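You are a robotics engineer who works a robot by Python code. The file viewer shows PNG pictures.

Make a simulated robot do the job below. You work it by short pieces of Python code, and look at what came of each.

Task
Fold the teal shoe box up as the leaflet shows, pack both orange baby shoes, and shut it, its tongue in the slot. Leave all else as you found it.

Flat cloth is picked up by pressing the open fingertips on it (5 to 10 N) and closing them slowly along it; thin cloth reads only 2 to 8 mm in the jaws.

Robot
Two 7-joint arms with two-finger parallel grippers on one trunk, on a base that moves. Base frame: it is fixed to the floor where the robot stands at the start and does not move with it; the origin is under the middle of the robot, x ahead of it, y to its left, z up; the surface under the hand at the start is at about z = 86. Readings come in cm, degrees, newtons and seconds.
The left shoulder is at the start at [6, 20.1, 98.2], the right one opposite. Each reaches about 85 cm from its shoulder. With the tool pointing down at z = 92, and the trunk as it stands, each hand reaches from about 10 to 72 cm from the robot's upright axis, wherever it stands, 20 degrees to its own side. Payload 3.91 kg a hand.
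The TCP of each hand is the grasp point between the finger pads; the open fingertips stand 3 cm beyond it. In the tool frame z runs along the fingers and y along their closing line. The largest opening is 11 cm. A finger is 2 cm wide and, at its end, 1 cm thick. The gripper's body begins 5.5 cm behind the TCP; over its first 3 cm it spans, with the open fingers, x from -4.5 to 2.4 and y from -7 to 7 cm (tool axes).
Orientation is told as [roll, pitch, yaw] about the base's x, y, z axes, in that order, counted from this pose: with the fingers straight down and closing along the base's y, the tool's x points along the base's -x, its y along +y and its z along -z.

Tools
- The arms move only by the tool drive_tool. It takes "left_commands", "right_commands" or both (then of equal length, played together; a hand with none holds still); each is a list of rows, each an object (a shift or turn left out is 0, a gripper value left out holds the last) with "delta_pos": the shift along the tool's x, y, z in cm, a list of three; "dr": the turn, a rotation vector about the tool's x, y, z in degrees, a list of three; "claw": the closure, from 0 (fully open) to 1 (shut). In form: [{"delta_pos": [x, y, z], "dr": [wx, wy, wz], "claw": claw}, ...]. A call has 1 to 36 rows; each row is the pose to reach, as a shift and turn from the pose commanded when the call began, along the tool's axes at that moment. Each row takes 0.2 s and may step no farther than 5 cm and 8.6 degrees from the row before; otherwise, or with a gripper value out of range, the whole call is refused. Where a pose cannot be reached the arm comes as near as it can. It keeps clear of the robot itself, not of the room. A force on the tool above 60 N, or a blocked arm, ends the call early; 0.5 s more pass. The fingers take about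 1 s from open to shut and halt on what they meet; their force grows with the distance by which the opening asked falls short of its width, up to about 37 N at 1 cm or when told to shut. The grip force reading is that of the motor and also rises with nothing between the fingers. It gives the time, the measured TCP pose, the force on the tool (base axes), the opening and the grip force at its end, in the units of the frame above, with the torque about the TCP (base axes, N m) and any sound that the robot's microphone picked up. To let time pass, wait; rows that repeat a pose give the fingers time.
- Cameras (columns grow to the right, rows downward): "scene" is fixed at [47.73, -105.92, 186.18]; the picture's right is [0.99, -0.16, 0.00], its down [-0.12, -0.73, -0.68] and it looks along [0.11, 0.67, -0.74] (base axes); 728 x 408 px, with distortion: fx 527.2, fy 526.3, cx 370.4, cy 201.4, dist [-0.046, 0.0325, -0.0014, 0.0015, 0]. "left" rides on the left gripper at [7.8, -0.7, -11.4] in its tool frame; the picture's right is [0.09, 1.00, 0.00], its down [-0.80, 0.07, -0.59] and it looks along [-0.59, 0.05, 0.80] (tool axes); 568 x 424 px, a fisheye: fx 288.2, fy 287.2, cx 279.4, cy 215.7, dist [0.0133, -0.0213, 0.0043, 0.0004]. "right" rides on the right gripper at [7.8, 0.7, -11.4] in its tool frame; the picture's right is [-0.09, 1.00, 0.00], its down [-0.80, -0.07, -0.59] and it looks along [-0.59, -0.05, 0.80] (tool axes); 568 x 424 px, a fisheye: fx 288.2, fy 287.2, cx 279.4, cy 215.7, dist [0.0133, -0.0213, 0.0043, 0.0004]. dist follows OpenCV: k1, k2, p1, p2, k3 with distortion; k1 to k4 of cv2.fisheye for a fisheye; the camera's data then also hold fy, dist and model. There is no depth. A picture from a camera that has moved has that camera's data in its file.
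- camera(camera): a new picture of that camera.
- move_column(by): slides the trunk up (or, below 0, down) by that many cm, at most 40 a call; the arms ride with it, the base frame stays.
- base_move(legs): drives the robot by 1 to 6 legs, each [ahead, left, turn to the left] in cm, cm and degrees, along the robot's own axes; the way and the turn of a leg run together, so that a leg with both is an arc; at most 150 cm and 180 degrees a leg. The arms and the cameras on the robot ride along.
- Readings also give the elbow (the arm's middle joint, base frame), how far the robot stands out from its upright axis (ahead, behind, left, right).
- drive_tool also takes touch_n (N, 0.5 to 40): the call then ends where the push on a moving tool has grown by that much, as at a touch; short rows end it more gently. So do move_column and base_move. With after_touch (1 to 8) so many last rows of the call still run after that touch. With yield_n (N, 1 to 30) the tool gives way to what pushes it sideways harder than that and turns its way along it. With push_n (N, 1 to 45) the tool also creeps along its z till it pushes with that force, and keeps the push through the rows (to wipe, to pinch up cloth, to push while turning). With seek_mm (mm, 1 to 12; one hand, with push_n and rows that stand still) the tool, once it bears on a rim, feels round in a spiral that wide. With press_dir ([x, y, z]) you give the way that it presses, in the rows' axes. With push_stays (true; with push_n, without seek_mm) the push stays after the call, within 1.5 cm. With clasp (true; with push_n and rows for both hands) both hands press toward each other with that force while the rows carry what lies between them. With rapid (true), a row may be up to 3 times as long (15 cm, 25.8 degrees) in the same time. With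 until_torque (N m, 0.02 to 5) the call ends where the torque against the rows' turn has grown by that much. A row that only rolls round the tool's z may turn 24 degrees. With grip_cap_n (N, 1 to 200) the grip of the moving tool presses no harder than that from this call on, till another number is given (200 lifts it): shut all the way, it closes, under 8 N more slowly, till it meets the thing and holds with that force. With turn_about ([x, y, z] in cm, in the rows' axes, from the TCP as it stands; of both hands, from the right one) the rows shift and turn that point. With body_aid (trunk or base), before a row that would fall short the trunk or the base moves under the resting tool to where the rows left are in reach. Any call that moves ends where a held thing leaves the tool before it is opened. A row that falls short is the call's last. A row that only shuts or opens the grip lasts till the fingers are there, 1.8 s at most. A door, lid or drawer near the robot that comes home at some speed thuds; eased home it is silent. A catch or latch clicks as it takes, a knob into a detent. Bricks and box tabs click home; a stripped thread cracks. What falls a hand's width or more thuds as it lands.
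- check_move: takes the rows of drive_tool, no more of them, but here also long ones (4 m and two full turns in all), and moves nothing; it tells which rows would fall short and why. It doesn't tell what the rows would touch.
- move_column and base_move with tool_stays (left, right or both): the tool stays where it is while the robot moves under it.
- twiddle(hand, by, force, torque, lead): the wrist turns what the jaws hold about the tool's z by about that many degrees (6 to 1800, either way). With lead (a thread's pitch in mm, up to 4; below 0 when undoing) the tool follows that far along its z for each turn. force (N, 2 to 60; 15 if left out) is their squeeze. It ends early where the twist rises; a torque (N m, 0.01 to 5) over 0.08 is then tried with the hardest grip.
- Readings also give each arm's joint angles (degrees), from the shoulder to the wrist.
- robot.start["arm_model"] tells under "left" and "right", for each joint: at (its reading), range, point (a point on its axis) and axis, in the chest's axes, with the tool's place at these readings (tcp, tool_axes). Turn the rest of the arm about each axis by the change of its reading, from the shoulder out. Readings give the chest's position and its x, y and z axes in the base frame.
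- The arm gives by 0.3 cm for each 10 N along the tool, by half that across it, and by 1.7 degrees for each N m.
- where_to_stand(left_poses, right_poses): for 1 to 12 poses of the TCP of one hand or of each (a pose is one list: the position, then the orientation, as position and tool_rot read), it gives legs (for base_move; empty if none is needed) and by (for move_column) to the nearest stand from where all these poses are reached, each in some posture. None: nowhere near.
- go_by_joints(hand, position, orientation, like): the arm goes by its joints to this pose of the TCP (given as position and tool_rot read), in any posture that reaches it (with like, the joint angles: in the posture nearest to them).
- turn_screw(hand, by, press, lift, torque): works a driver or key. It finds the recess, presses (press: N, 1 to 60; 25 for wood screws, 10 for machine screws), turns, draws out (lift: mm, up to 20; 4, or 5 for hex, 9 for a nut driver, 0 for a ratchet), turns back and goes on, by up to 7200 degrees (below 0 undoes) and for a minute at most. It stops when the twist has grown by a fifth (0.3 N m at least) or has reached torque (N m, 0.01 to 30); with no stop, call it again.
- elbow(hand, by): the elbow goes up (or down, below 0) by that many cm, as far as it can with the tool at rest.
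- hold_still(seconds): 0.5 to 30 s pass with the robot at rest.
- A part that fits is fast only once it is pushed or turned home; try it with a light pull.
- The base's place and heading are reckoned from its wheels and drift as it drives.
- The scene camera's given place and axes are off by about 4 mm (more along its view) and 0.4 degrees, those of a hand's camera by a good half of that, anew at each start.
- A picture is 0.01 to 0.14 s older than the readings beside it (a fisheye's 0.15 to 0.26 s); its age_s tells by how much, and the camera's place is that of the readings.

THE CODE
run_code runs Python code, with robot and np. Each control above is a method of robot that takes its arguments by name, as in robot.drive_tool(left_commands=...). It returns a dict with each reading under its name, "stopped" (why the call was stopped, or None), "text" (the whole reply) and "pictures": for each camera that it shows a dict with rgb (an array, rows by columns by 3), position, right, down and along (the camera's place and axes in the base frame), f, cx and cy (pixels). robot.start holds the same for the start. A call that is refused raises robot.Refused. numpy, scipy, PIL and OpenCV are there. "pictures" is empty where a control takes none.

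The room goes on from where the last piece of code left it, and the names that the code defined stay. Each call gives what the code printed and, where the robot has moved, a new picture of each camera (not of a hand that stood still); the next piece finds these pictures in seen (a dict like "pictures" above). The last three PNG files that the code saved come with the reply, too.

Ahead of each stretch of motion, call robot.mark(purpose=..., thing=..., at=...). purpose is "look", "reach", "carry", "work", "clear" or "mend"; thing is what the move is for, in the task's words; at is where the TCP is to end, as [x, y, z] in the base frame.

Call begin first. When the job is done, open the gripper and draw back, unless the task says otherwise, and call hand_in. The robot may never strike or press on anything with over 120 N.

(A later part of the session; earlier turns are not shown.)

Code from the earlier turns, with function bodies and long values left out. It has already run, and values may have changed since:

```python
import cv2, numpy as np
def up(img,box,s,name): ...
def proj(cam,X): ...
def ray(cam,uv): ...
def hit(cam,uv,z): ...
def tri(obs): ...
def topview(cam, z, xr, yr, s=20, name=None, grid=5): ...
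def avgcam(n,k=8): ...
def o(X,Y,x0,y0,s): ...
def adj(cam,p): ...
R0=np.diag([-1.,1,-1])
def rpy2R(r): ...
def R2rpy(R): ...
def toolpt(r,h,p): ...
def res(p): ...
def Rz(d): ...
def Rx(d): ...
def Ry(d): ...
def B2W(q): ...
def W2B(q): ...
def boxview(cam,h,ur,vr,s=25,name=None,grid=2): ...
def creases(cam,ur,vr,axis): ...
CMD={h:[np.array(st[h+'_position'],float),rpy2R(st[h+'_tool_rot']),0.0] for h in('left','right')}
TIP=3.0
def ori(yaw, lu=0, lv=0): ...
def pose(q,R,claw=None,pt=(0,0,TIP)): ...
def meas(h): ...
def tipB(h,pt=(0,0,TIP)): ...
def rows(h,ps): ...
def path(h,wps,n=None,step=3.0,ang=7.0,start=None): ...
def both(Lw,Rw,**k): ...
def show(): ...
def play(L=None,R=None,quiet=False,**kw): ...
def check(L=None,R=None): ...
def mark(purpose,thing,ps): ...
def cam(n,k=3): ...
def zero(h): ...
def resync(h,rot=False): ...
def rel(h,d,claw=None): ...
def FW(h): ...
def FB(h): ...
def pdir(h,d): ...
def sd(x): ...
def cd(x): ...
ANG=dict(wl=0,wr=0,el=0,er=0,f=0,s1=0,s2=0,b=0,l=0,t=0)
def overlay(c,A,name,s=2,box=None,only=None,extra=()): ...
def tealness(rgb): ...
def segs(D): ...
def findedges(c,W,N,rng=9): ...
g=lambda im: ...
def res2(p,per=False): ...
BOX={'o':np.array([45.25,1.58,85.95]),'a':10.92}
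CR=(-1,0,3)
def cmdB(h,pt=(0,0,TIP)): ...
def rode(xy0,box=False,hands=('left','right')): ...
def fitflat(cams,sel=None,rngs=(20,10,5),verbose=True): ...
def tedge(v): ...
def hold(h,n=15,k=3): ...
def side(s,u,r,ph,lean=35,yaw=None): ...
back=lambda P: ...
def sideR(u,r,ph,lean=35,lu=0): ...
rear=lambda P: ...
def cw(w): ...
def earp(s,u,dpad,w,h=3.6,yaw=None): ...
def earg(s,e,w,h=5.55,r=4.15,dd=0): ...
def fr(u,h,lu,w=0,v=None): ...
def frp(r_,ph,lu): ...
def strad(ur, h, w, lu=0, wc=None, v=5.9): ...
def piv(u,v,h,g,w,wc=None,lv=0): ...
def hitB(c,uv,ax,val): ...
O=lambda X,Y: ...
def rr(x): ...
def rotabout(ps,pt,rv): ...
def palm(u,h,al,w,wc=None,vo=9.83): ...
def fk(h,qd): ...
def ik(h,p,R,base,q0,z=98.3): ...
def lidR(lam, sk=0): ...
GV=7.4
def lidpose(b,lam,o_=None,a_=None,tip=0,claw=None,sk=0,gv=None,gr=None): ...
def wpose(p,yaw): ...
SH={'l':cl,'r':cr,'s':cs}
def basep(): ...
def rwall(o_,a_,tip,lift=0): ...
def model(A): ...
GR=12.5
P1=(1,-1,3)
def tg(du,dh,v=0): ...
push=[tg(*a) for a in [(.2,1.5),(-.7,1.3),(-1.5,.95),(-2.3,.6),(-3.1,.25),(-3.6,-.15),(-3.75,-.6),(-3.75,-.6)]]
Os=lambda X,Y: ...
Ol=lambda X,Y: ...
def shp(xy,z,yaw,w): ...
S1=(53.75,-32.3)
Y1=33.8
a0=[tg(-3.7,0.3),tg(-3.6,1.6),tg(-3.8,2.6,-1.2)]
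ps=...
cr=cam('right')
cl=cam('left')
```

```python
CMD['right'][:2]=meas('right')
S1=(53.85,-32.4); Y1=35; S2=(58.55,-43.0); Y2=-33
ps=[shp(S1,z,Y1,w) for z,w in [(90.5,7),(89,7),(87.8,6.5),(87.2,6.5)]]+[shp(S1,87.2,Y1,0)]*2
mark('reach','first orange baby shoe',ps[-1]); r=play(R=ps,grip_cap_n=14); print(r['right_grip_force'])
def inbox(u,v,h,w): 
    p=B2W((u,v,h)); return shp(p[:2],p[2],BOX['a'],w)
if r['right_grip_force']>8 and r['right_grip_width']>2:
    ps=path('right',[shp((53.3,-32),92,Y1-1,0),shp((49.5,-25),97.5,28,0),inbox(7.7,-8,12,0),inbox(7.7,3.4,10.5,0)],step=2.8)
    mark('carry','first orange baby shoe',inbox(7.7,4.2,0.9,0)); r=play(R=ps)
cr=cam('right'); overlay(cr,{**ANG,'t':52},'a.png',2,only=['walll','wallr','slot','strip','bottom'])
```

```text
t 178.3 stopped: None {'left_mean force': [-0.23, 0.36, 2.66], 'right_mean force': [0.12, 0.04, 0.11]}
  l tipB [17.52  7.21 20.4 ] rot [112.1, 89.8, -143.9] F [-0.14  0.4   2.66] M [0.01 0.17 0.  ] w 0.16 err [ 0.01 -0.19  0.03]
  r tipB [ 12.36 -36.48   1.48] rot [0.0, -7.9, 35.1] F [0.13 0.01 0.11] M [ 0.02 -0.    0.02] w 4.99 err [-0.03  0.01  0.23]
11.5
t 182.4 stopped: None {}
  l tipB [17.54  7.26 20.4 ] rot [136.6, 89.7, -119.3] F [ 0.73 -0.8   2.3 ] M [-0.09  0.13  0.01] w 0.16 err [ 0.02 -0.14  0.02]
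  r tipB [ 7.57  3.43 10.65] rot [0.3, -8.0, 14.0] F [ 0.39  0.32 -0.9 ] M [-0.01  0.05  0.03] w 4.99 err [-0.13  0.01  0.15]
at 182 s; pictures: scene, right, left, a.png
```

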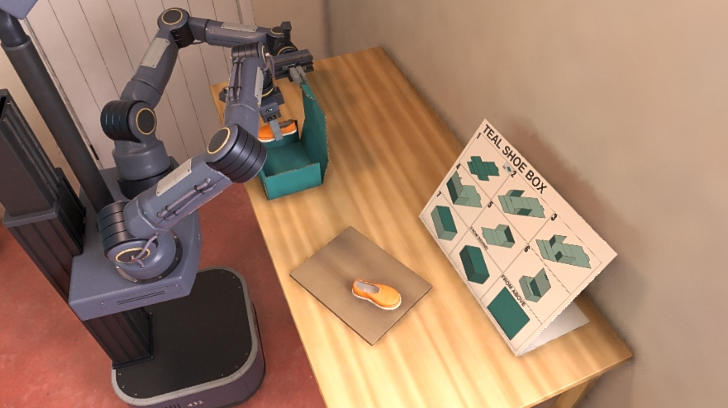

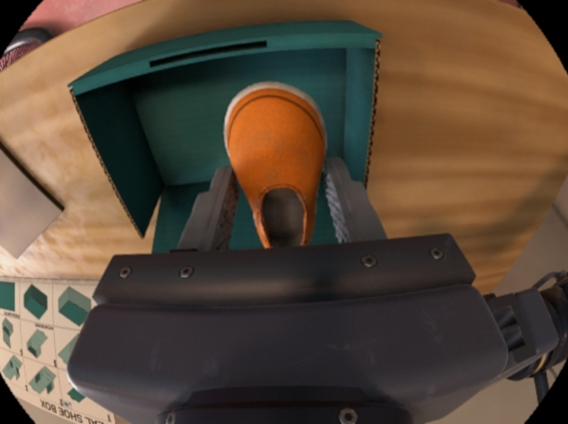

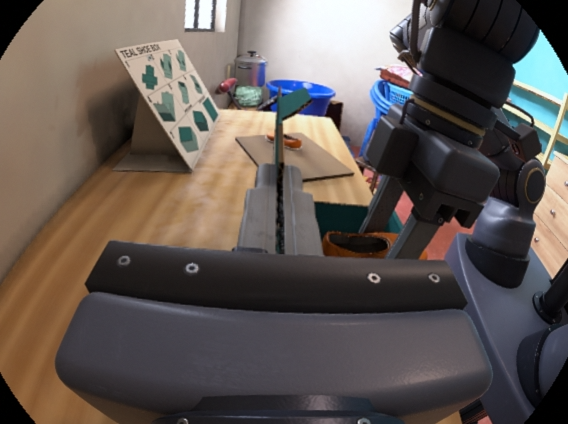

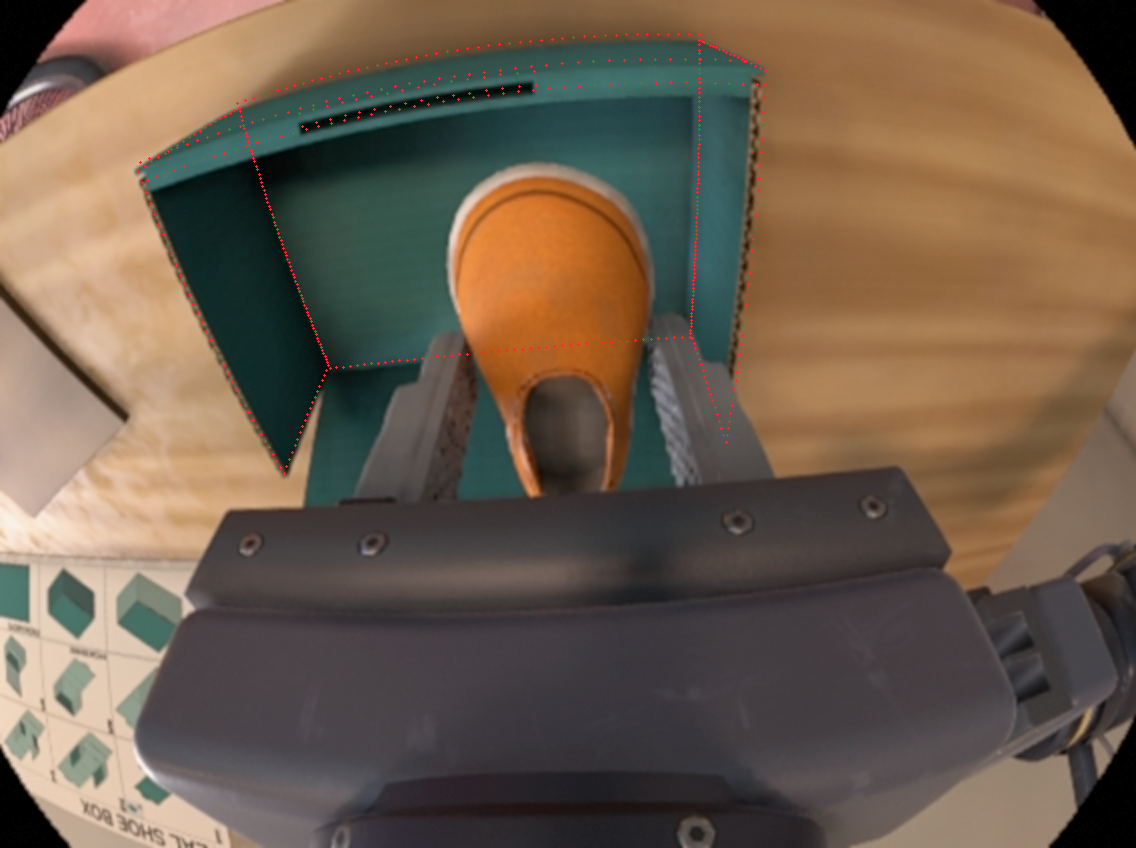

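```python
def place(v,name):
    CMD['right'][:2]=meas('right')
    mark('carry',name,inbox(8,v,1.1,0))
    play(R=path('right',[inbox(8,v,8,0),inbox(8,v,1.8,0)],step=1.8),quiet=True)
    r=play(R=path('right',[inbox(8,v,0.75,0)],step=.25),touch_n=3)
    return r
r=place(4.2,'first orange baby shoe')
h_=tipB('right')[2]
if h_<1.5:
    a0=[rel('right',(0,0,0),cw(6.3)),inbox(8,4.2,h_+.6,6.3),inbox(7.9,4.2,4,6.3),inbox(7.8,4.0,7,6.3)]
    ps=a0+path('right',[inbox(7.7,1.5,10,6.3),inbox(7.7,-12,11,7.5),shp((54.5,-35.5),96,-22,7.5),shp(S2,92,Y2,7.5)],start=a0[-1],step=3)
    mark('reach','second orange baby shoe',shp(S2,87.3,Y2,7.5)); r=play(R=ps)
cr=cam('right'); topview(cr,87.2,(46,70),(-54,-30),36,'a.png',grid=2)
```

```text
t 185.5 stopped: None {}
  l tipB [17.58  7.28 20.44] rot [134.6, 89.6, -121.3] F [-0.17 -0.27  2.9 ] M [-0.09  0.12  0.03] w 0.16 err [ 0.06 -0.12  0.06]
  r tipB [8.03 4.11 0.95] rot [-0.1, -7.7, 14.2] F [-0.12 -0.07  0.2 ] M [ 0.01 -0.    0.01] w 4.99 err [ 0.05 -0.08  0.2 ]
t 191.6 stopped: None {}
  l tipB [17.6   7.26 20.4 ] rot [117.5, 89.8, -138.6] F [0.22 0.46 1.9 ] M [ 0.01  0.12 -0.04] w 0.16 err [ 0.09 -0.14  0.03]
  r tipB [ 14.67 -48.03   6.52] rot [-0.1, -8.1, -32.8] F [-0.24  0.27 -0.8 ] M [-0.01  0.    0.05] w 7.5 err [ 0.28 -0.12  0.47]
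at 192 s; pictures: scene, right, left, a.png
```

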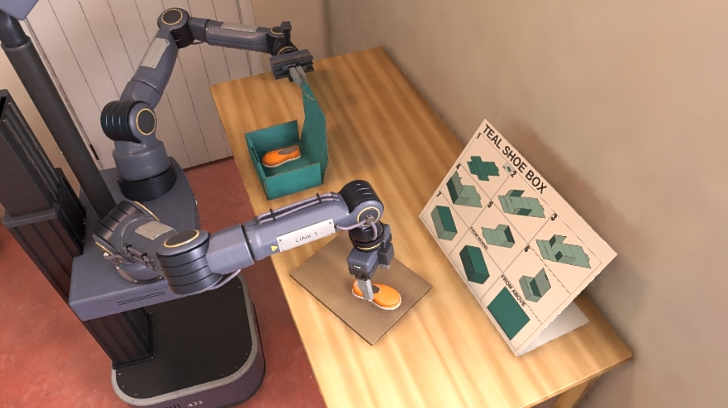

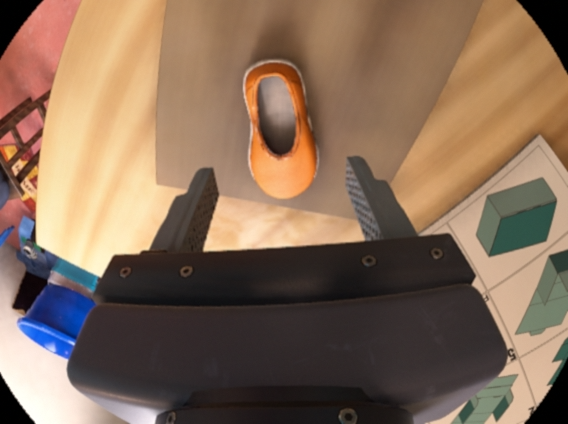

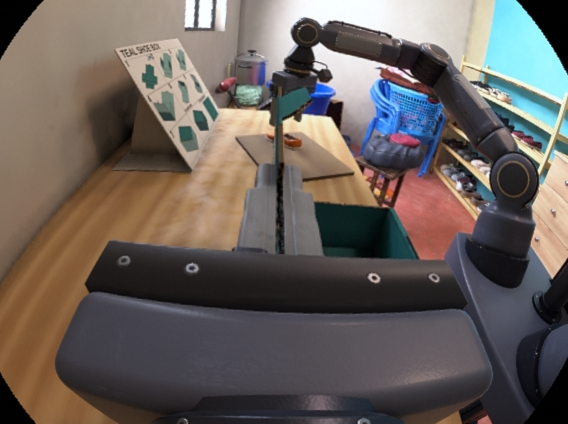

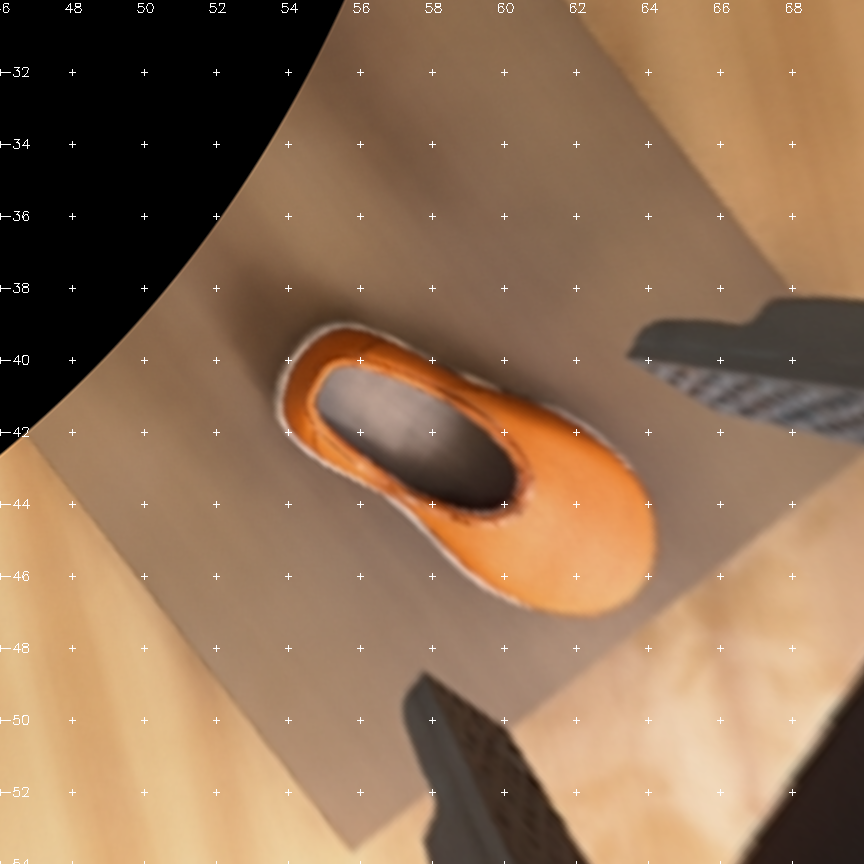

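```python
CMD['right'][:2]=meas('right')
S2=(58.7,-43.05)
ps=[shp(S2,z,Y2,w) for z,w in [(90.7,7),(89,7),(87.8,6.5),(87.1,6.5)]]+[shp(S2,87.1,Y2,0)]*2
mark('reach','second orange baby shoe',ps[-1]); r=play(R=ps,grip_cap_n=14); print(r['right_grip_force'])
if r['right_grip_force']>8 and r['right_grip_width']>2:
    ps=path('right',[shp((58,-42.3),91.5,Y2+2,0),shp((51,-28),97.5,-5,0),inbox(7.9,-13,11.5,0),inbox(7.9,-4.8,10.5,0)],step=2.8)
    mark('carry','second orange baby shoe',inbox(8,-4.2,0.9,0)); r=play(R=ps)
cr=cam('right'); overlay(cr,{**ANG,'t':52},'a.png',2,only=['walll','wallr','slot','strip','bottom'])
```

```text
t 194.8 stopped: None {'left_mean force': [0.42, 0.35, 2.19], 'right_mean force': [0.27, 0.36, 2.56]}
  l tipB [17.59  7.24 20.42] rot [117.5, 89.7, -138.4] F [0.49 0.24 2.19] M [-0.03  0.15 -0.01] w 0.16 err [ 0.08 -0.16  0.04]
  r tipB [ 14.42 -47.92   1.12] rot [0.0, -7.7, -33.2] F [0.35 0.28 2.56] M [-0.01 -0.03  0.01] w 4.96 err [-0.09  0.06 -0.03]
11.2
t 199.8 stopped: None {}
  l tipB [17.61  7.29 20.42] rot [136.4, 89.6, -119.5] F [ 0.66 -1.09  2.2 ] M [-0.06  0.15 -0.01] w 0.16 err [ 0.09 -0.11  0.03]
  r tipB [ 7.8  -4.79 10.3 ] rot [0.1, -8.0, 14.1] F [0.02 0.1  1.  ] M [ 0.02 -0.   -0.01] w 4.96 err [-0.1  0.  -0.2]
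at 200 s; pictures: scene, right, left, a.png
```

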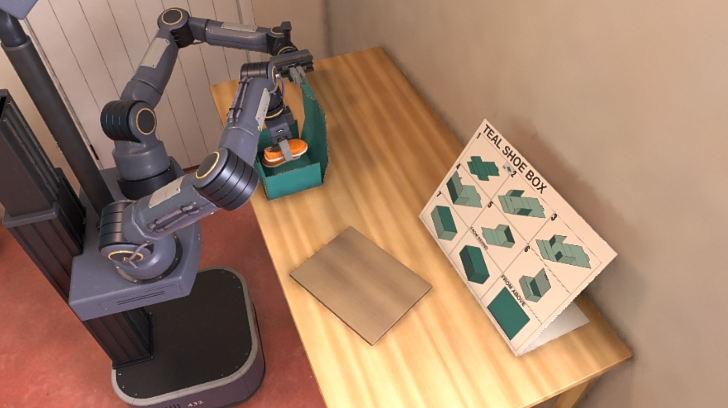

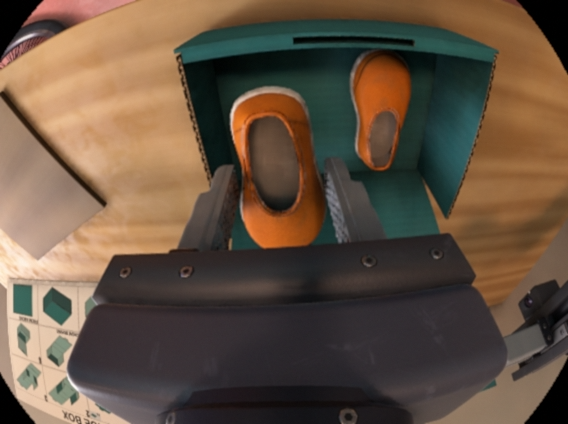

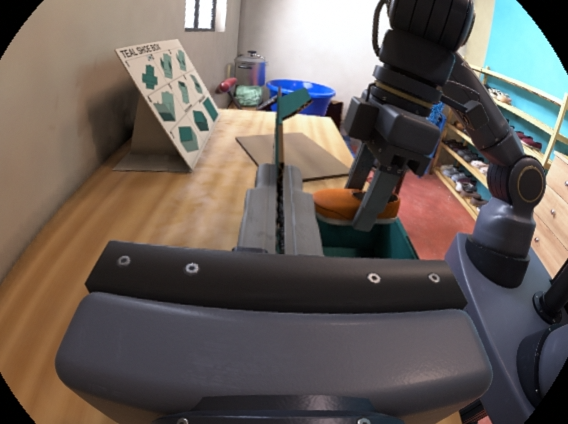

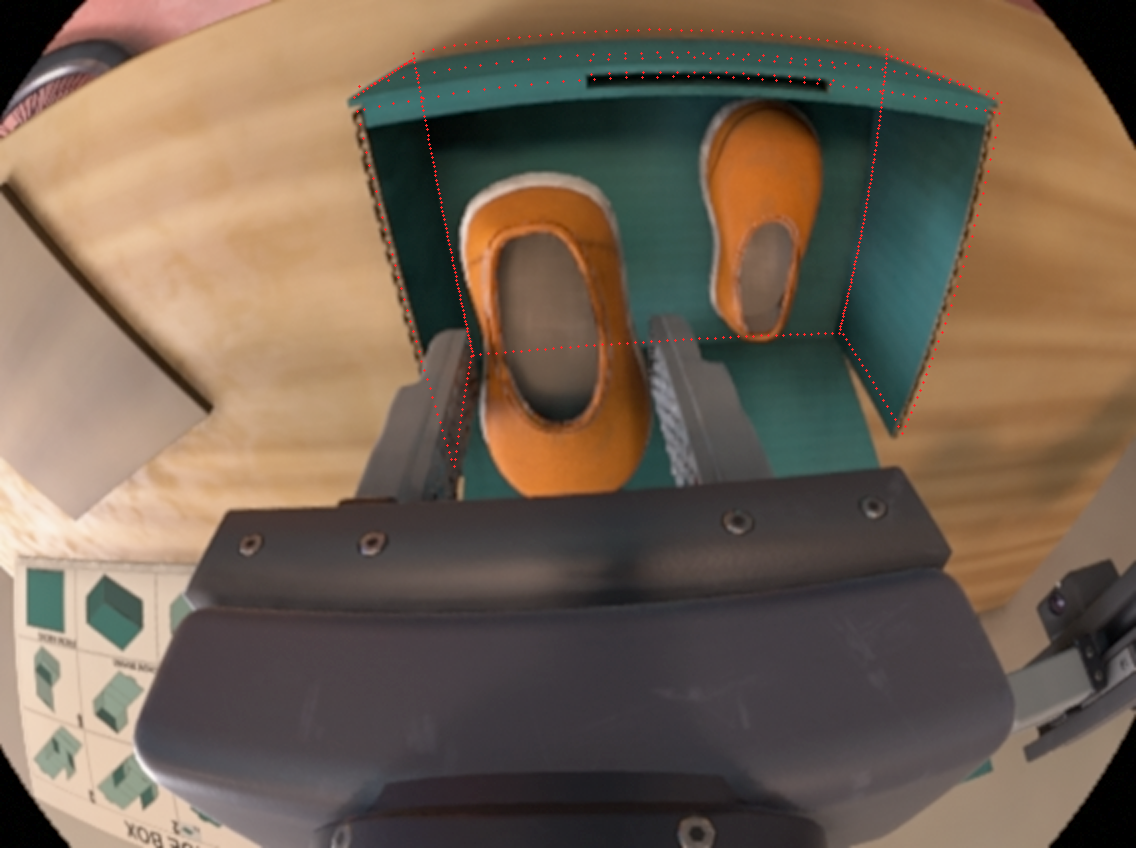

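```python
CMD['right'][:2]=meas('right'); v=-4.3
mark('carry','second orange baby shoe',inbox(8.1,v,0.7,0))
play(R=path('right',[inbox(8.1,v,8,0),inbox(8.1,v,1.2,0)],step=1.8),quiet=True)
r=play(R=path('right',[inbox(8.1,v,0.35,0)],step=.25),touch_n=3)
h_=tipB('right')[2]
RG=ori(0,-25,0)
def gd(u,h,v=0): return pose((u,v,h),RG,1,CR)
if h_<1.1:
    a0=[rel('right',(0,0,0),cw(6.3)),inbox(8.1,v,h_+.6,6.3),inbox(8,v,4,6.3),inbox(7.6,v,7,6.3)]
    ps=a0+path('right',[inbox(5.5,-3.8,10.5,0),gd(-1,12,-1),gd(-3.5,12)],start=a0[-1],step=2.4)
    check(R=ps+[gd(.3,9.2)])
    mark('reach','tongue of the teal shoe box',ps[-1]); r=play(R=ps,grip_cap_n=200); print(r['right_joint angles'])
cr=cam('right'); cs=cam('scene'); overlay(cr,{**ANG,'t':52},'a.png',2,only=['walll','wallr','slot','strip'])
overlay(cs,{**ANG,'t':52},'b.png',6,(200,60,380,210),only=['wallr','back'])
```

```text
t 203.1 stopped: stopped in row 4 (right hand): the force on the tool changed by as much as was asked; the commanded pose now lies on the row's line, as far along as the tool got {'stopped in row 4 (right hand)': "the force on the tool changed by as much as was asked; the commanded pose now lies on the row's line, as far along as the tool got"}
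  l tipB [17.6   7.28 20.43] rot [105.6, 89.6, -150.2] F [-0.02 -0.51  1.5 ] M [-0.01  0.13  0.  ] w 0.16 err [ 0.08 -0.12  0.05]
  r tipB [ 8.08 -4.19  0.47] rot [-0.2, -7.6, 14.1] F [-0.36 -0.22 -0.7 ] M [ 0.01 -0.04  0.  ] w 4.96 err [0. 0. 0.]
every row is in reach
t 206.2 stopped: None {}
  l tipB [17.59  7.29 20.44] rot [103.0, 89.5, -152.8] F [-0.8   0.92  0.3 ] M [0.03 0.15 0.02] w 0.16 err [ 0.07 -0.11  0.06]
  r tipB [-4.3  -0.03 11.64] rot [-0.1, -25.2, 14.0] F [ 0.39 -1.33  0.7 ] M [ 0.04 -0.02  0.02] w 0.0 err [ 0.09 -0.02  0.05]
[1.6, 32.1, 76.8, 119.7, -61.5, 78.9, 93.7]
at 206 s; pictures: scene, right, left, a.png, b.png
```

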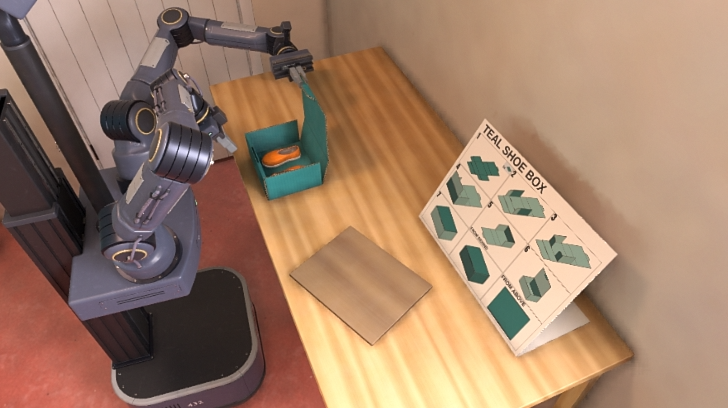

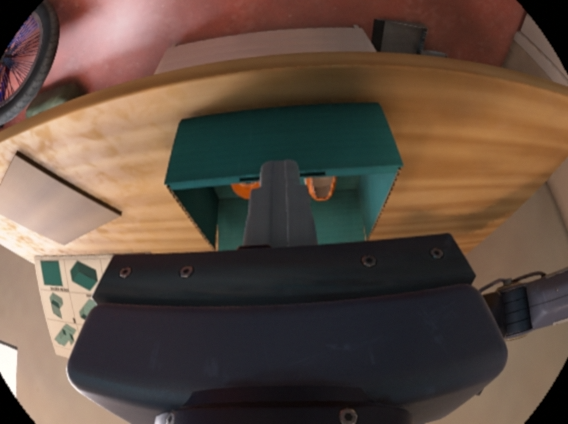

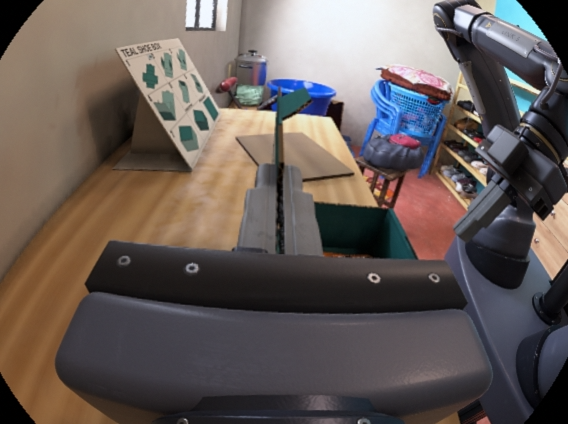

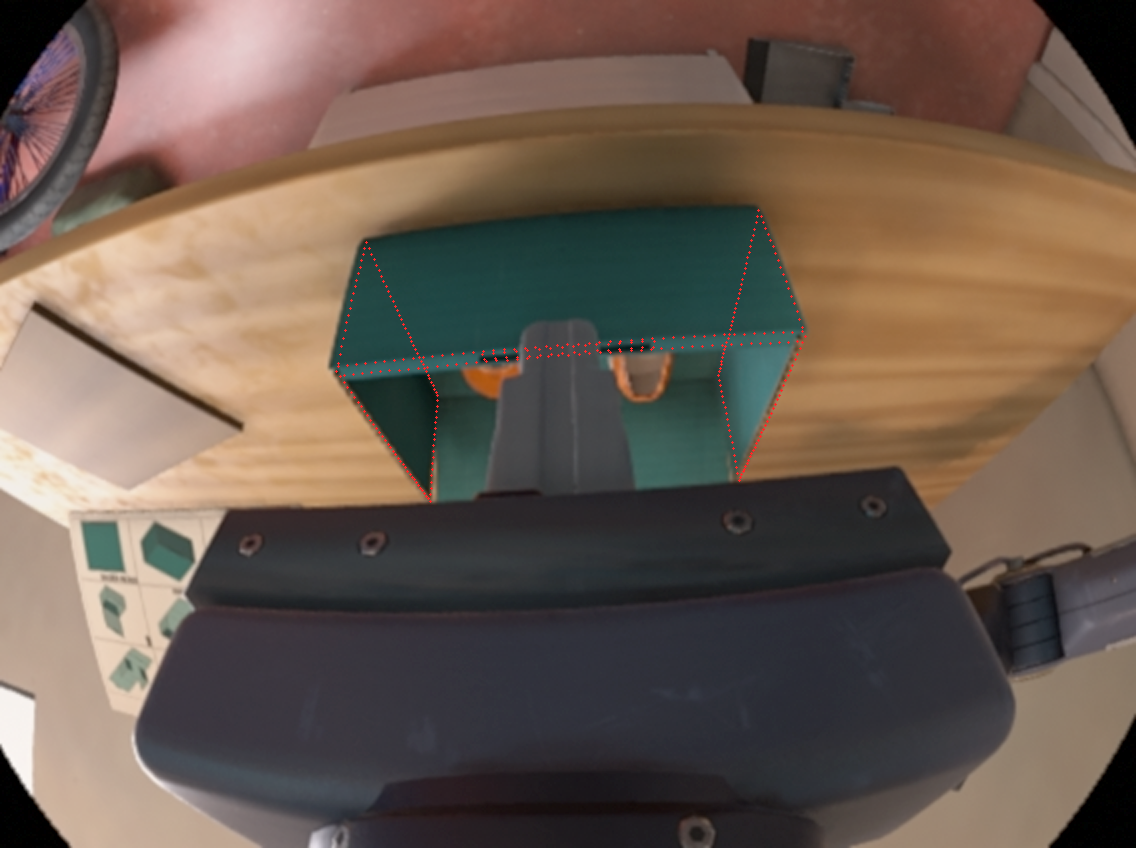

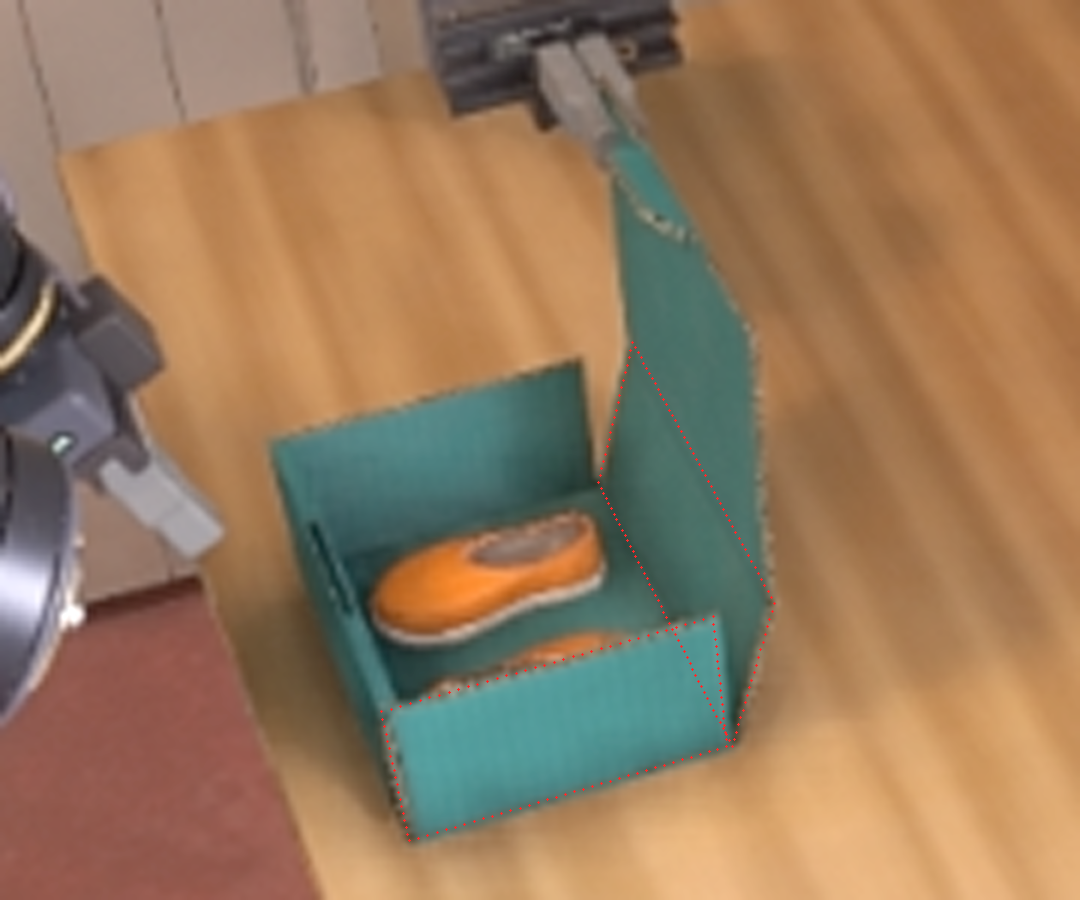

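```python
LS=[(73.5,94),(76,101),(79,109),(81.5,117),(83.5,125),(85.5,133),(87,141),(88,149),(89,156),(89.5,162),(89.5,166),(89.5,167.3),(89.5,167.3),(89.5,167.3)]
ps=[lidpose(b,l_,claw=1) for b,l_ in LS]; check(ps)
mark('work','shut the lid of the teal shoe box',ps[-1]); r=play(L=ps)
ANG.update(b=89.5,l=77.8,t=52)
cl=cam('left'); cr=cam('right'); cs=cam('scene')
print('crease',tipB('left',(14.63-GR,0,3+GV)))
overlay(cl,ANG,'a.png',6,(220,20,420,200),only=['tongue','slot','strip'],extra=[tipB('right',CR)])
overlay(cr,ANG,'b.png',5,(150,90,420,260),only=['tongue','slot','front'])
overlay(cs,ANG,'c.png',6,(200,60,380,210),only=['wallr','lid'])
```

```text
every row is in reach
t 209.1 stopped: None {'left_mean force': [0.62, 0.26, 0.48], 'right_mean force': [0.2, -0.43, -0.09]}
  l tipB [ 2.84  7.28 11.03] rot [-90.0, 12.9, 14.4] F [0.66 0.1  0.48] M [ 0.   -0.03  0.04] w 0.16 err [-0.06 -0.12  0.01]
  r tipB [-4.26 -0.05 11.61] rot [-0.1, -25.1, 14.1] F [ 0.09 -0.47 -0.09] M [-0.03 -0.03 -0.02] w 0.0 err [ 0.14 -0.04  0.03]
crease [ 0.82 -0.13 11.51]
at 209 s; pictures: scene, left, a.png, b.png, c.png
```

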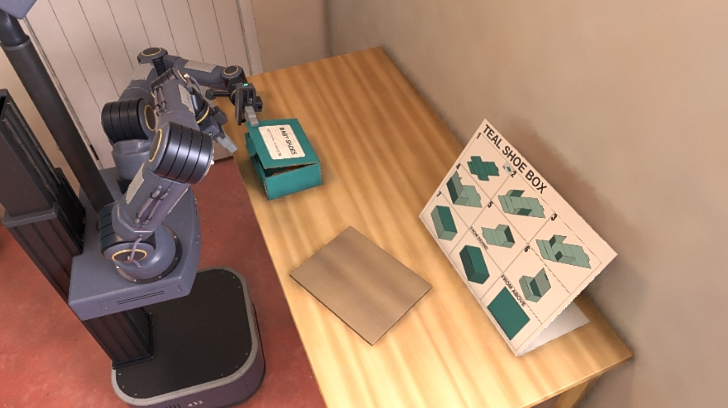

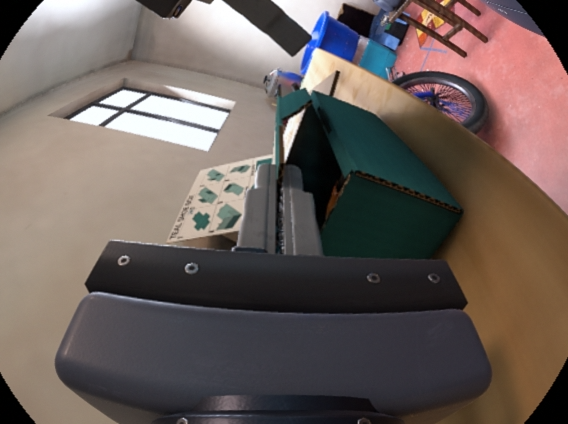

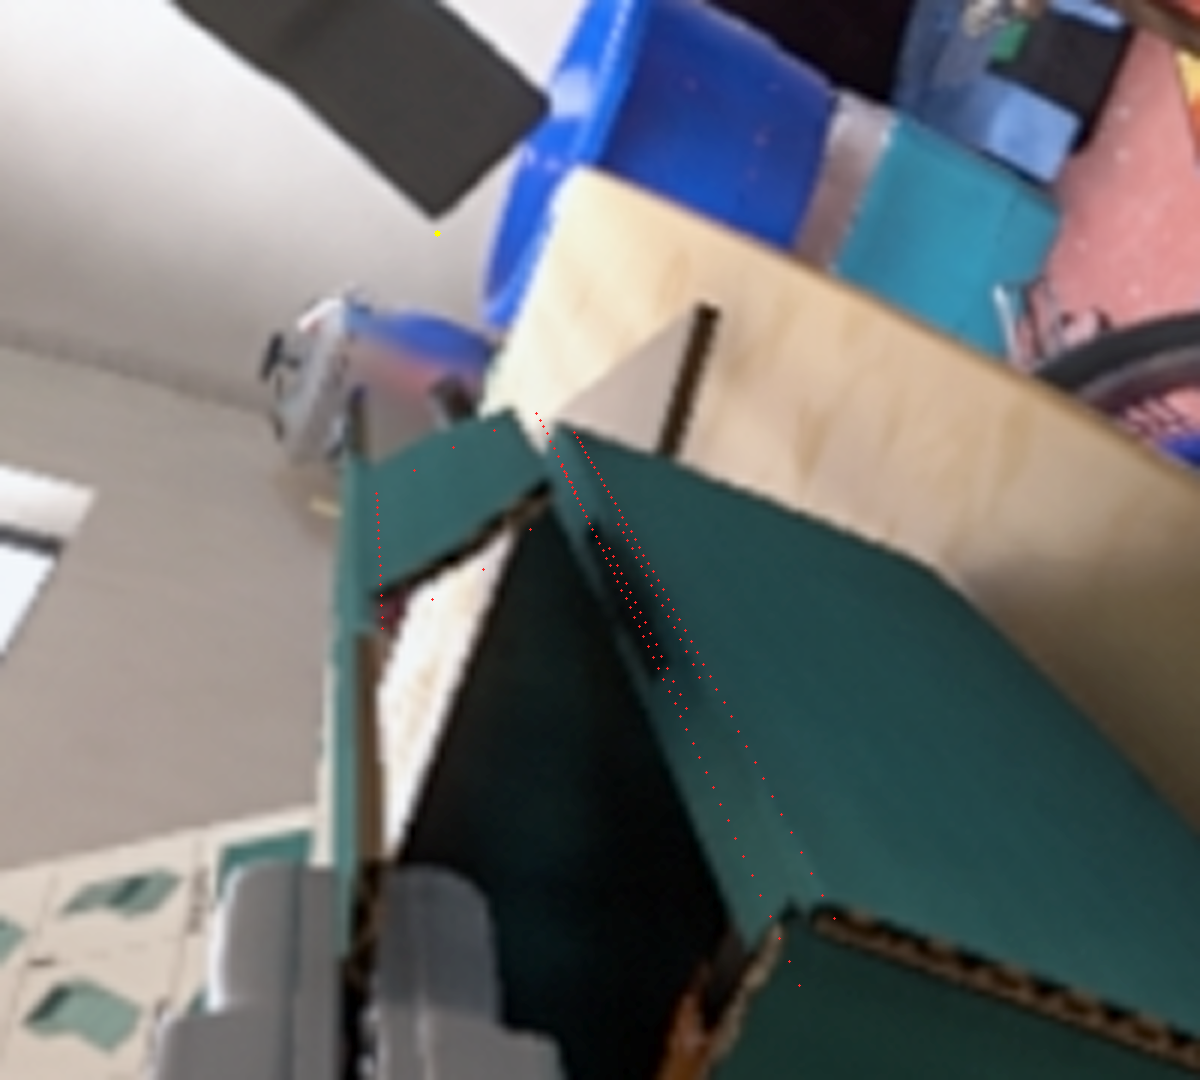

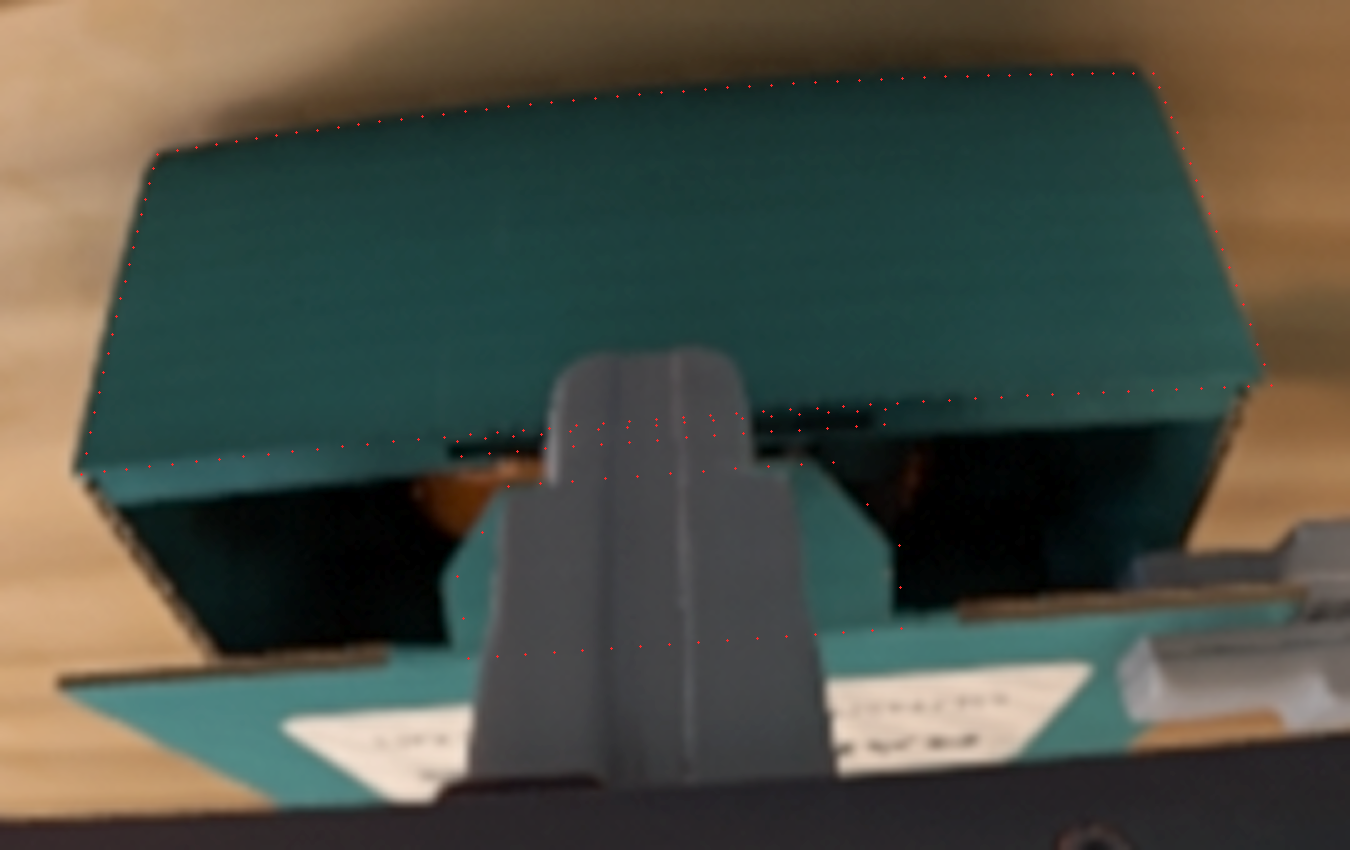

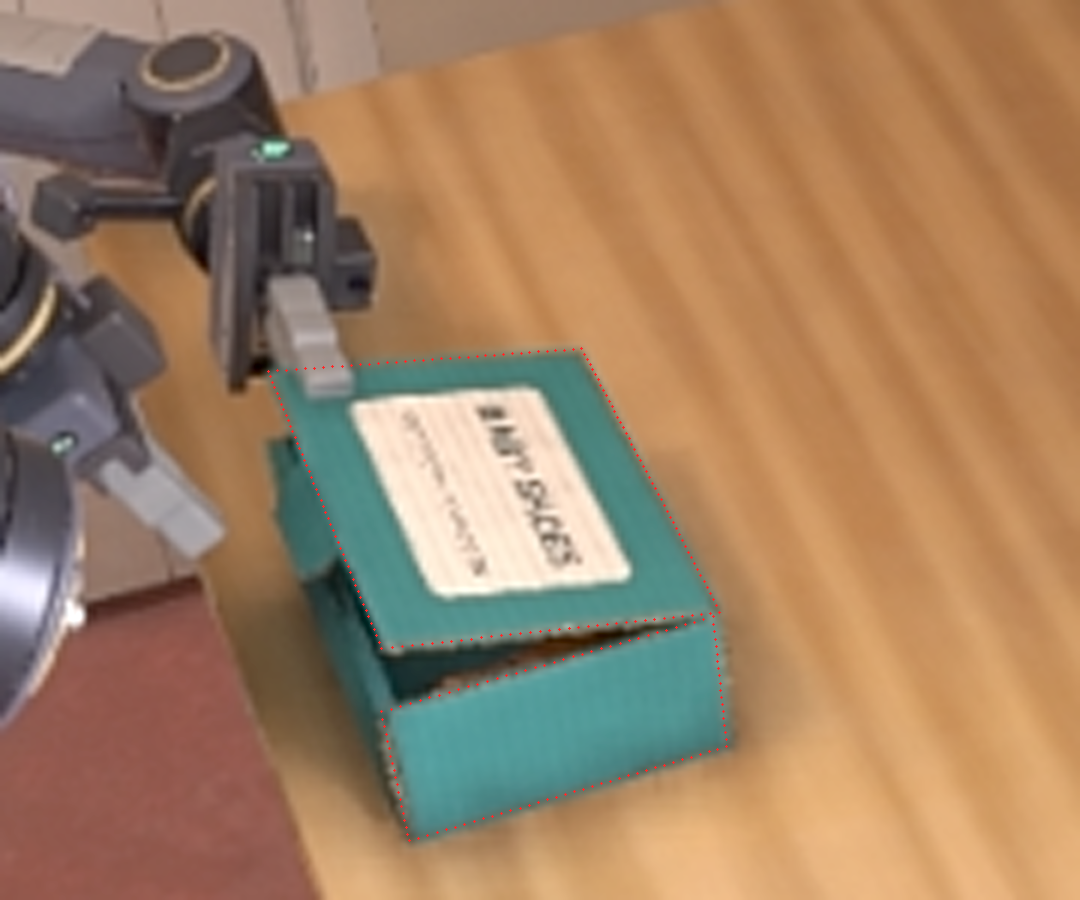

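```python
import inspect
show()
cl=cam('left',3); cr=cam('right',3); cs=cam('scene',3)
up(g(cl['rgb']),(180,0,460,230),4,'l.png')
up(g(cr['rgb']),(120,60,450,300),4,'r.png')
up(g(cs['rgb']),(180,40,420,230),5,'s.png')
```

```text
  l tipB [ 2.84  7.28 11.03] rot [-90.0, 12.9, 14.4] F [0.66 0.1  0.48] M [ 0.   -0.03  0.04] w 0.16 err [-0.06 -0.12  0.01]
  r tipB [-4.26 -0.05 11.61] rot [-0.1, -25.1, 14.1] F [ 0.09 -0.47 -0.09] M [-0.03 -0.03 -0.02] w 0.0 err [ 0.14 -0.04  0.03]
at 209 s; pictures: l.png, r.png, s.png
```

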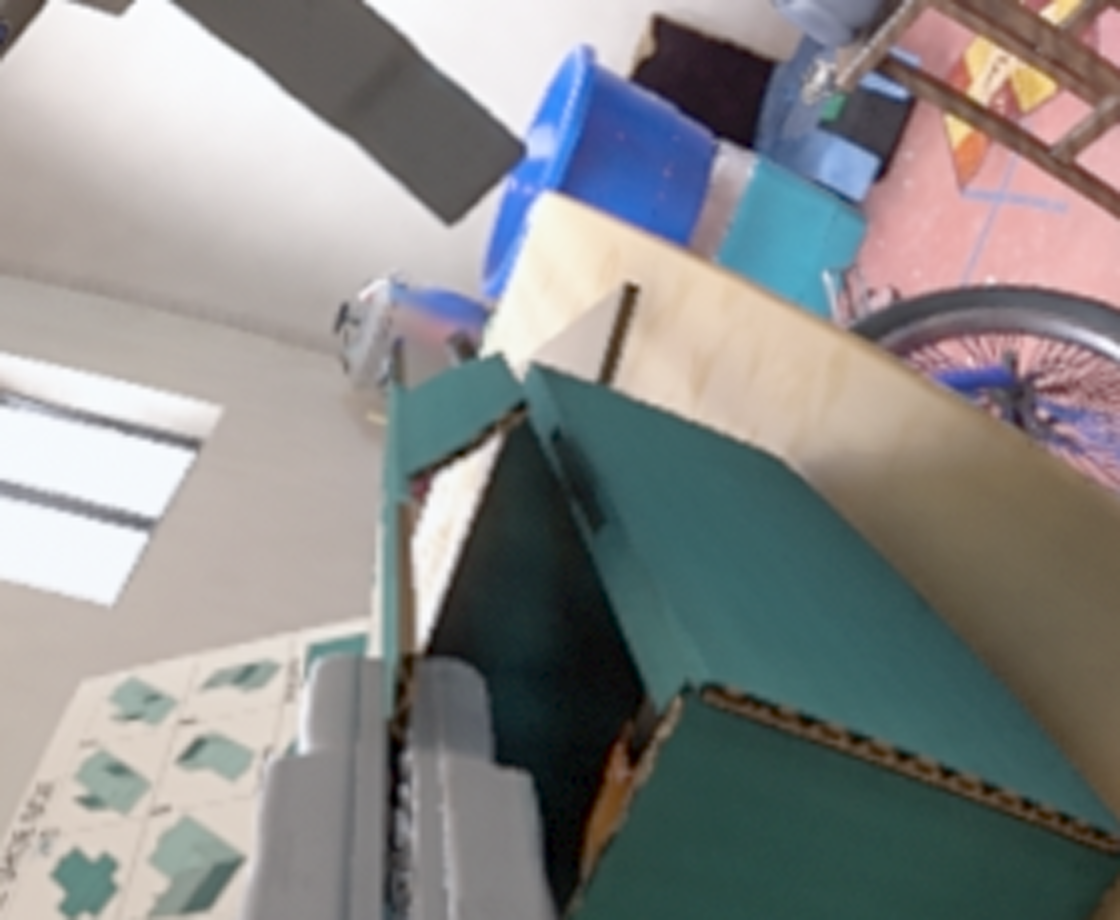

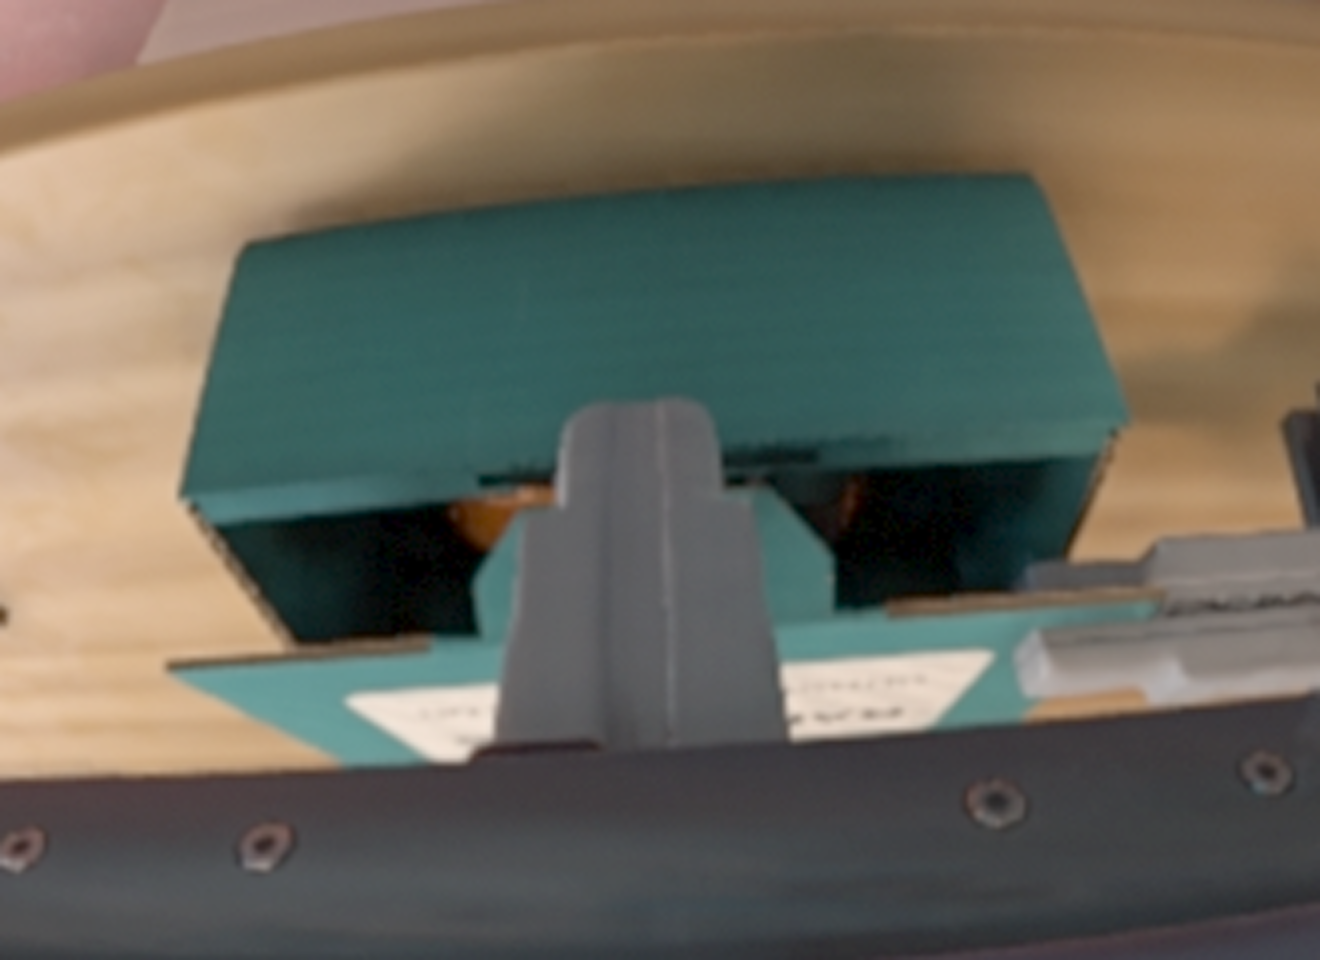

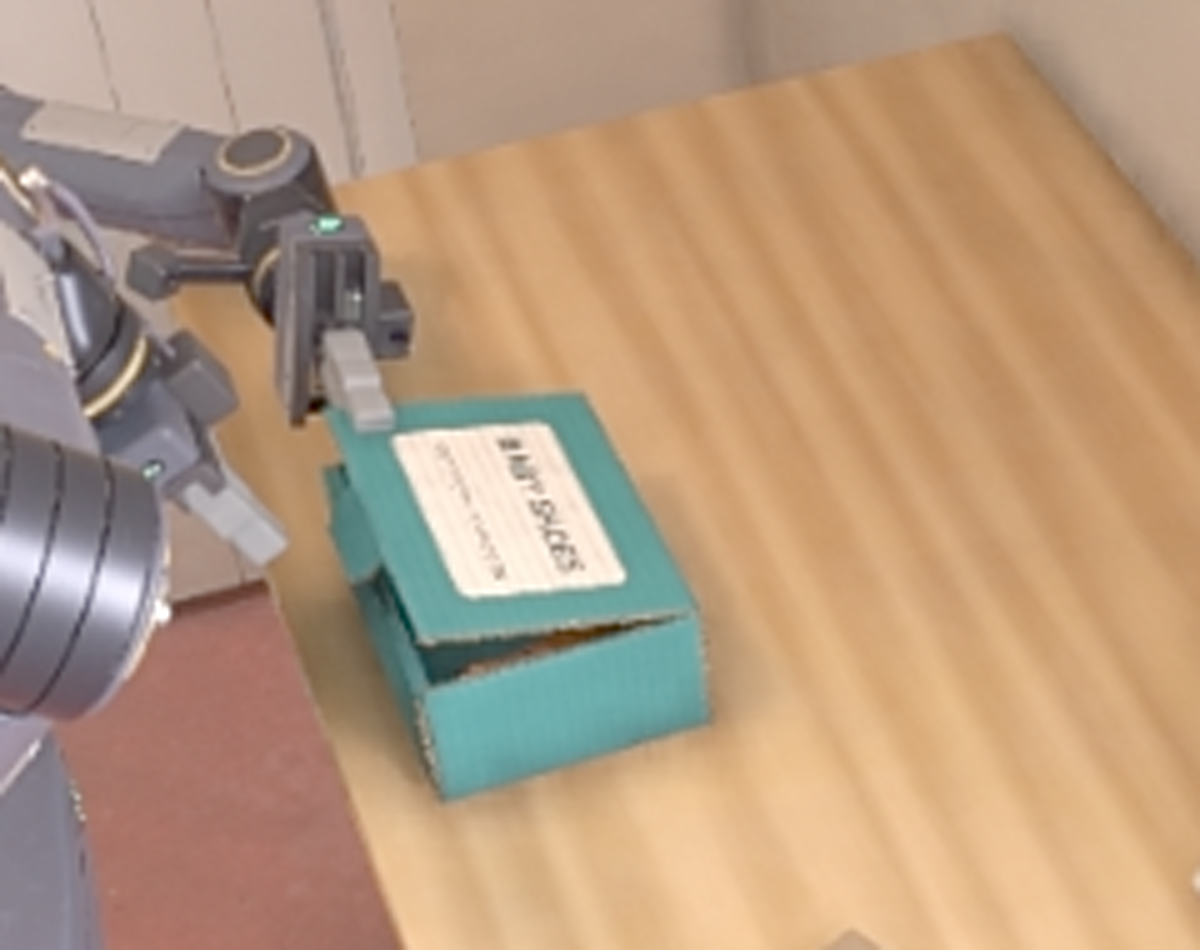

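```python
W=[gd(-1.7,11.45),gd(-.65,10.45),gd(-.15,9.95),gd(.42,9.68)]
mark('work','push the tongue toward the slot',W[-1])
Rp=path('right',W,step=.55)
print(len(Rp))
r=play(R=Rp,touch_n=10)
print(tipB('right',CR), tipB('left',(14.63-GR,0,3+GV)))
cl=cam('left',3); cr=cam('right',3); cs=cam('scene',3)
ANG['t']=92
overlay(cl,ANG,'l.png',8,(250,50,380,170),only=['slot'],extra=[tipB('right',CR)])
overlay(cr,ANG,'r.png',5,(150,110,420,290),only=['slot'])
up(g(cs['rgb']),(210,90,340,210),8,'s.png')
```

```text
9
t 211.4 stopped: None {}
  l tipB [ 2.88  7.3  11.04] rot [-90.0, 13.0, 14.4] F [ 1.19 -0.19  0.4 ] M [-0.04 -0.03  0.09] w 0.16 err [-0.02 -0.1   0.02]
  r tipB [-0.49 -0.12  9.19] rot [-0.1, -24.8, 14.0] F [-2.06  0.82  0.2 ] M [-0.    0.04 -0.01] w 0.0 err [ 0.01 -0.11 -0.07]
[ 0.42 -0.12  9.61] [ 0.85 -0.12 11.52]
at 211 s; pictures: scene, right, l.png, r.png, s.png
```

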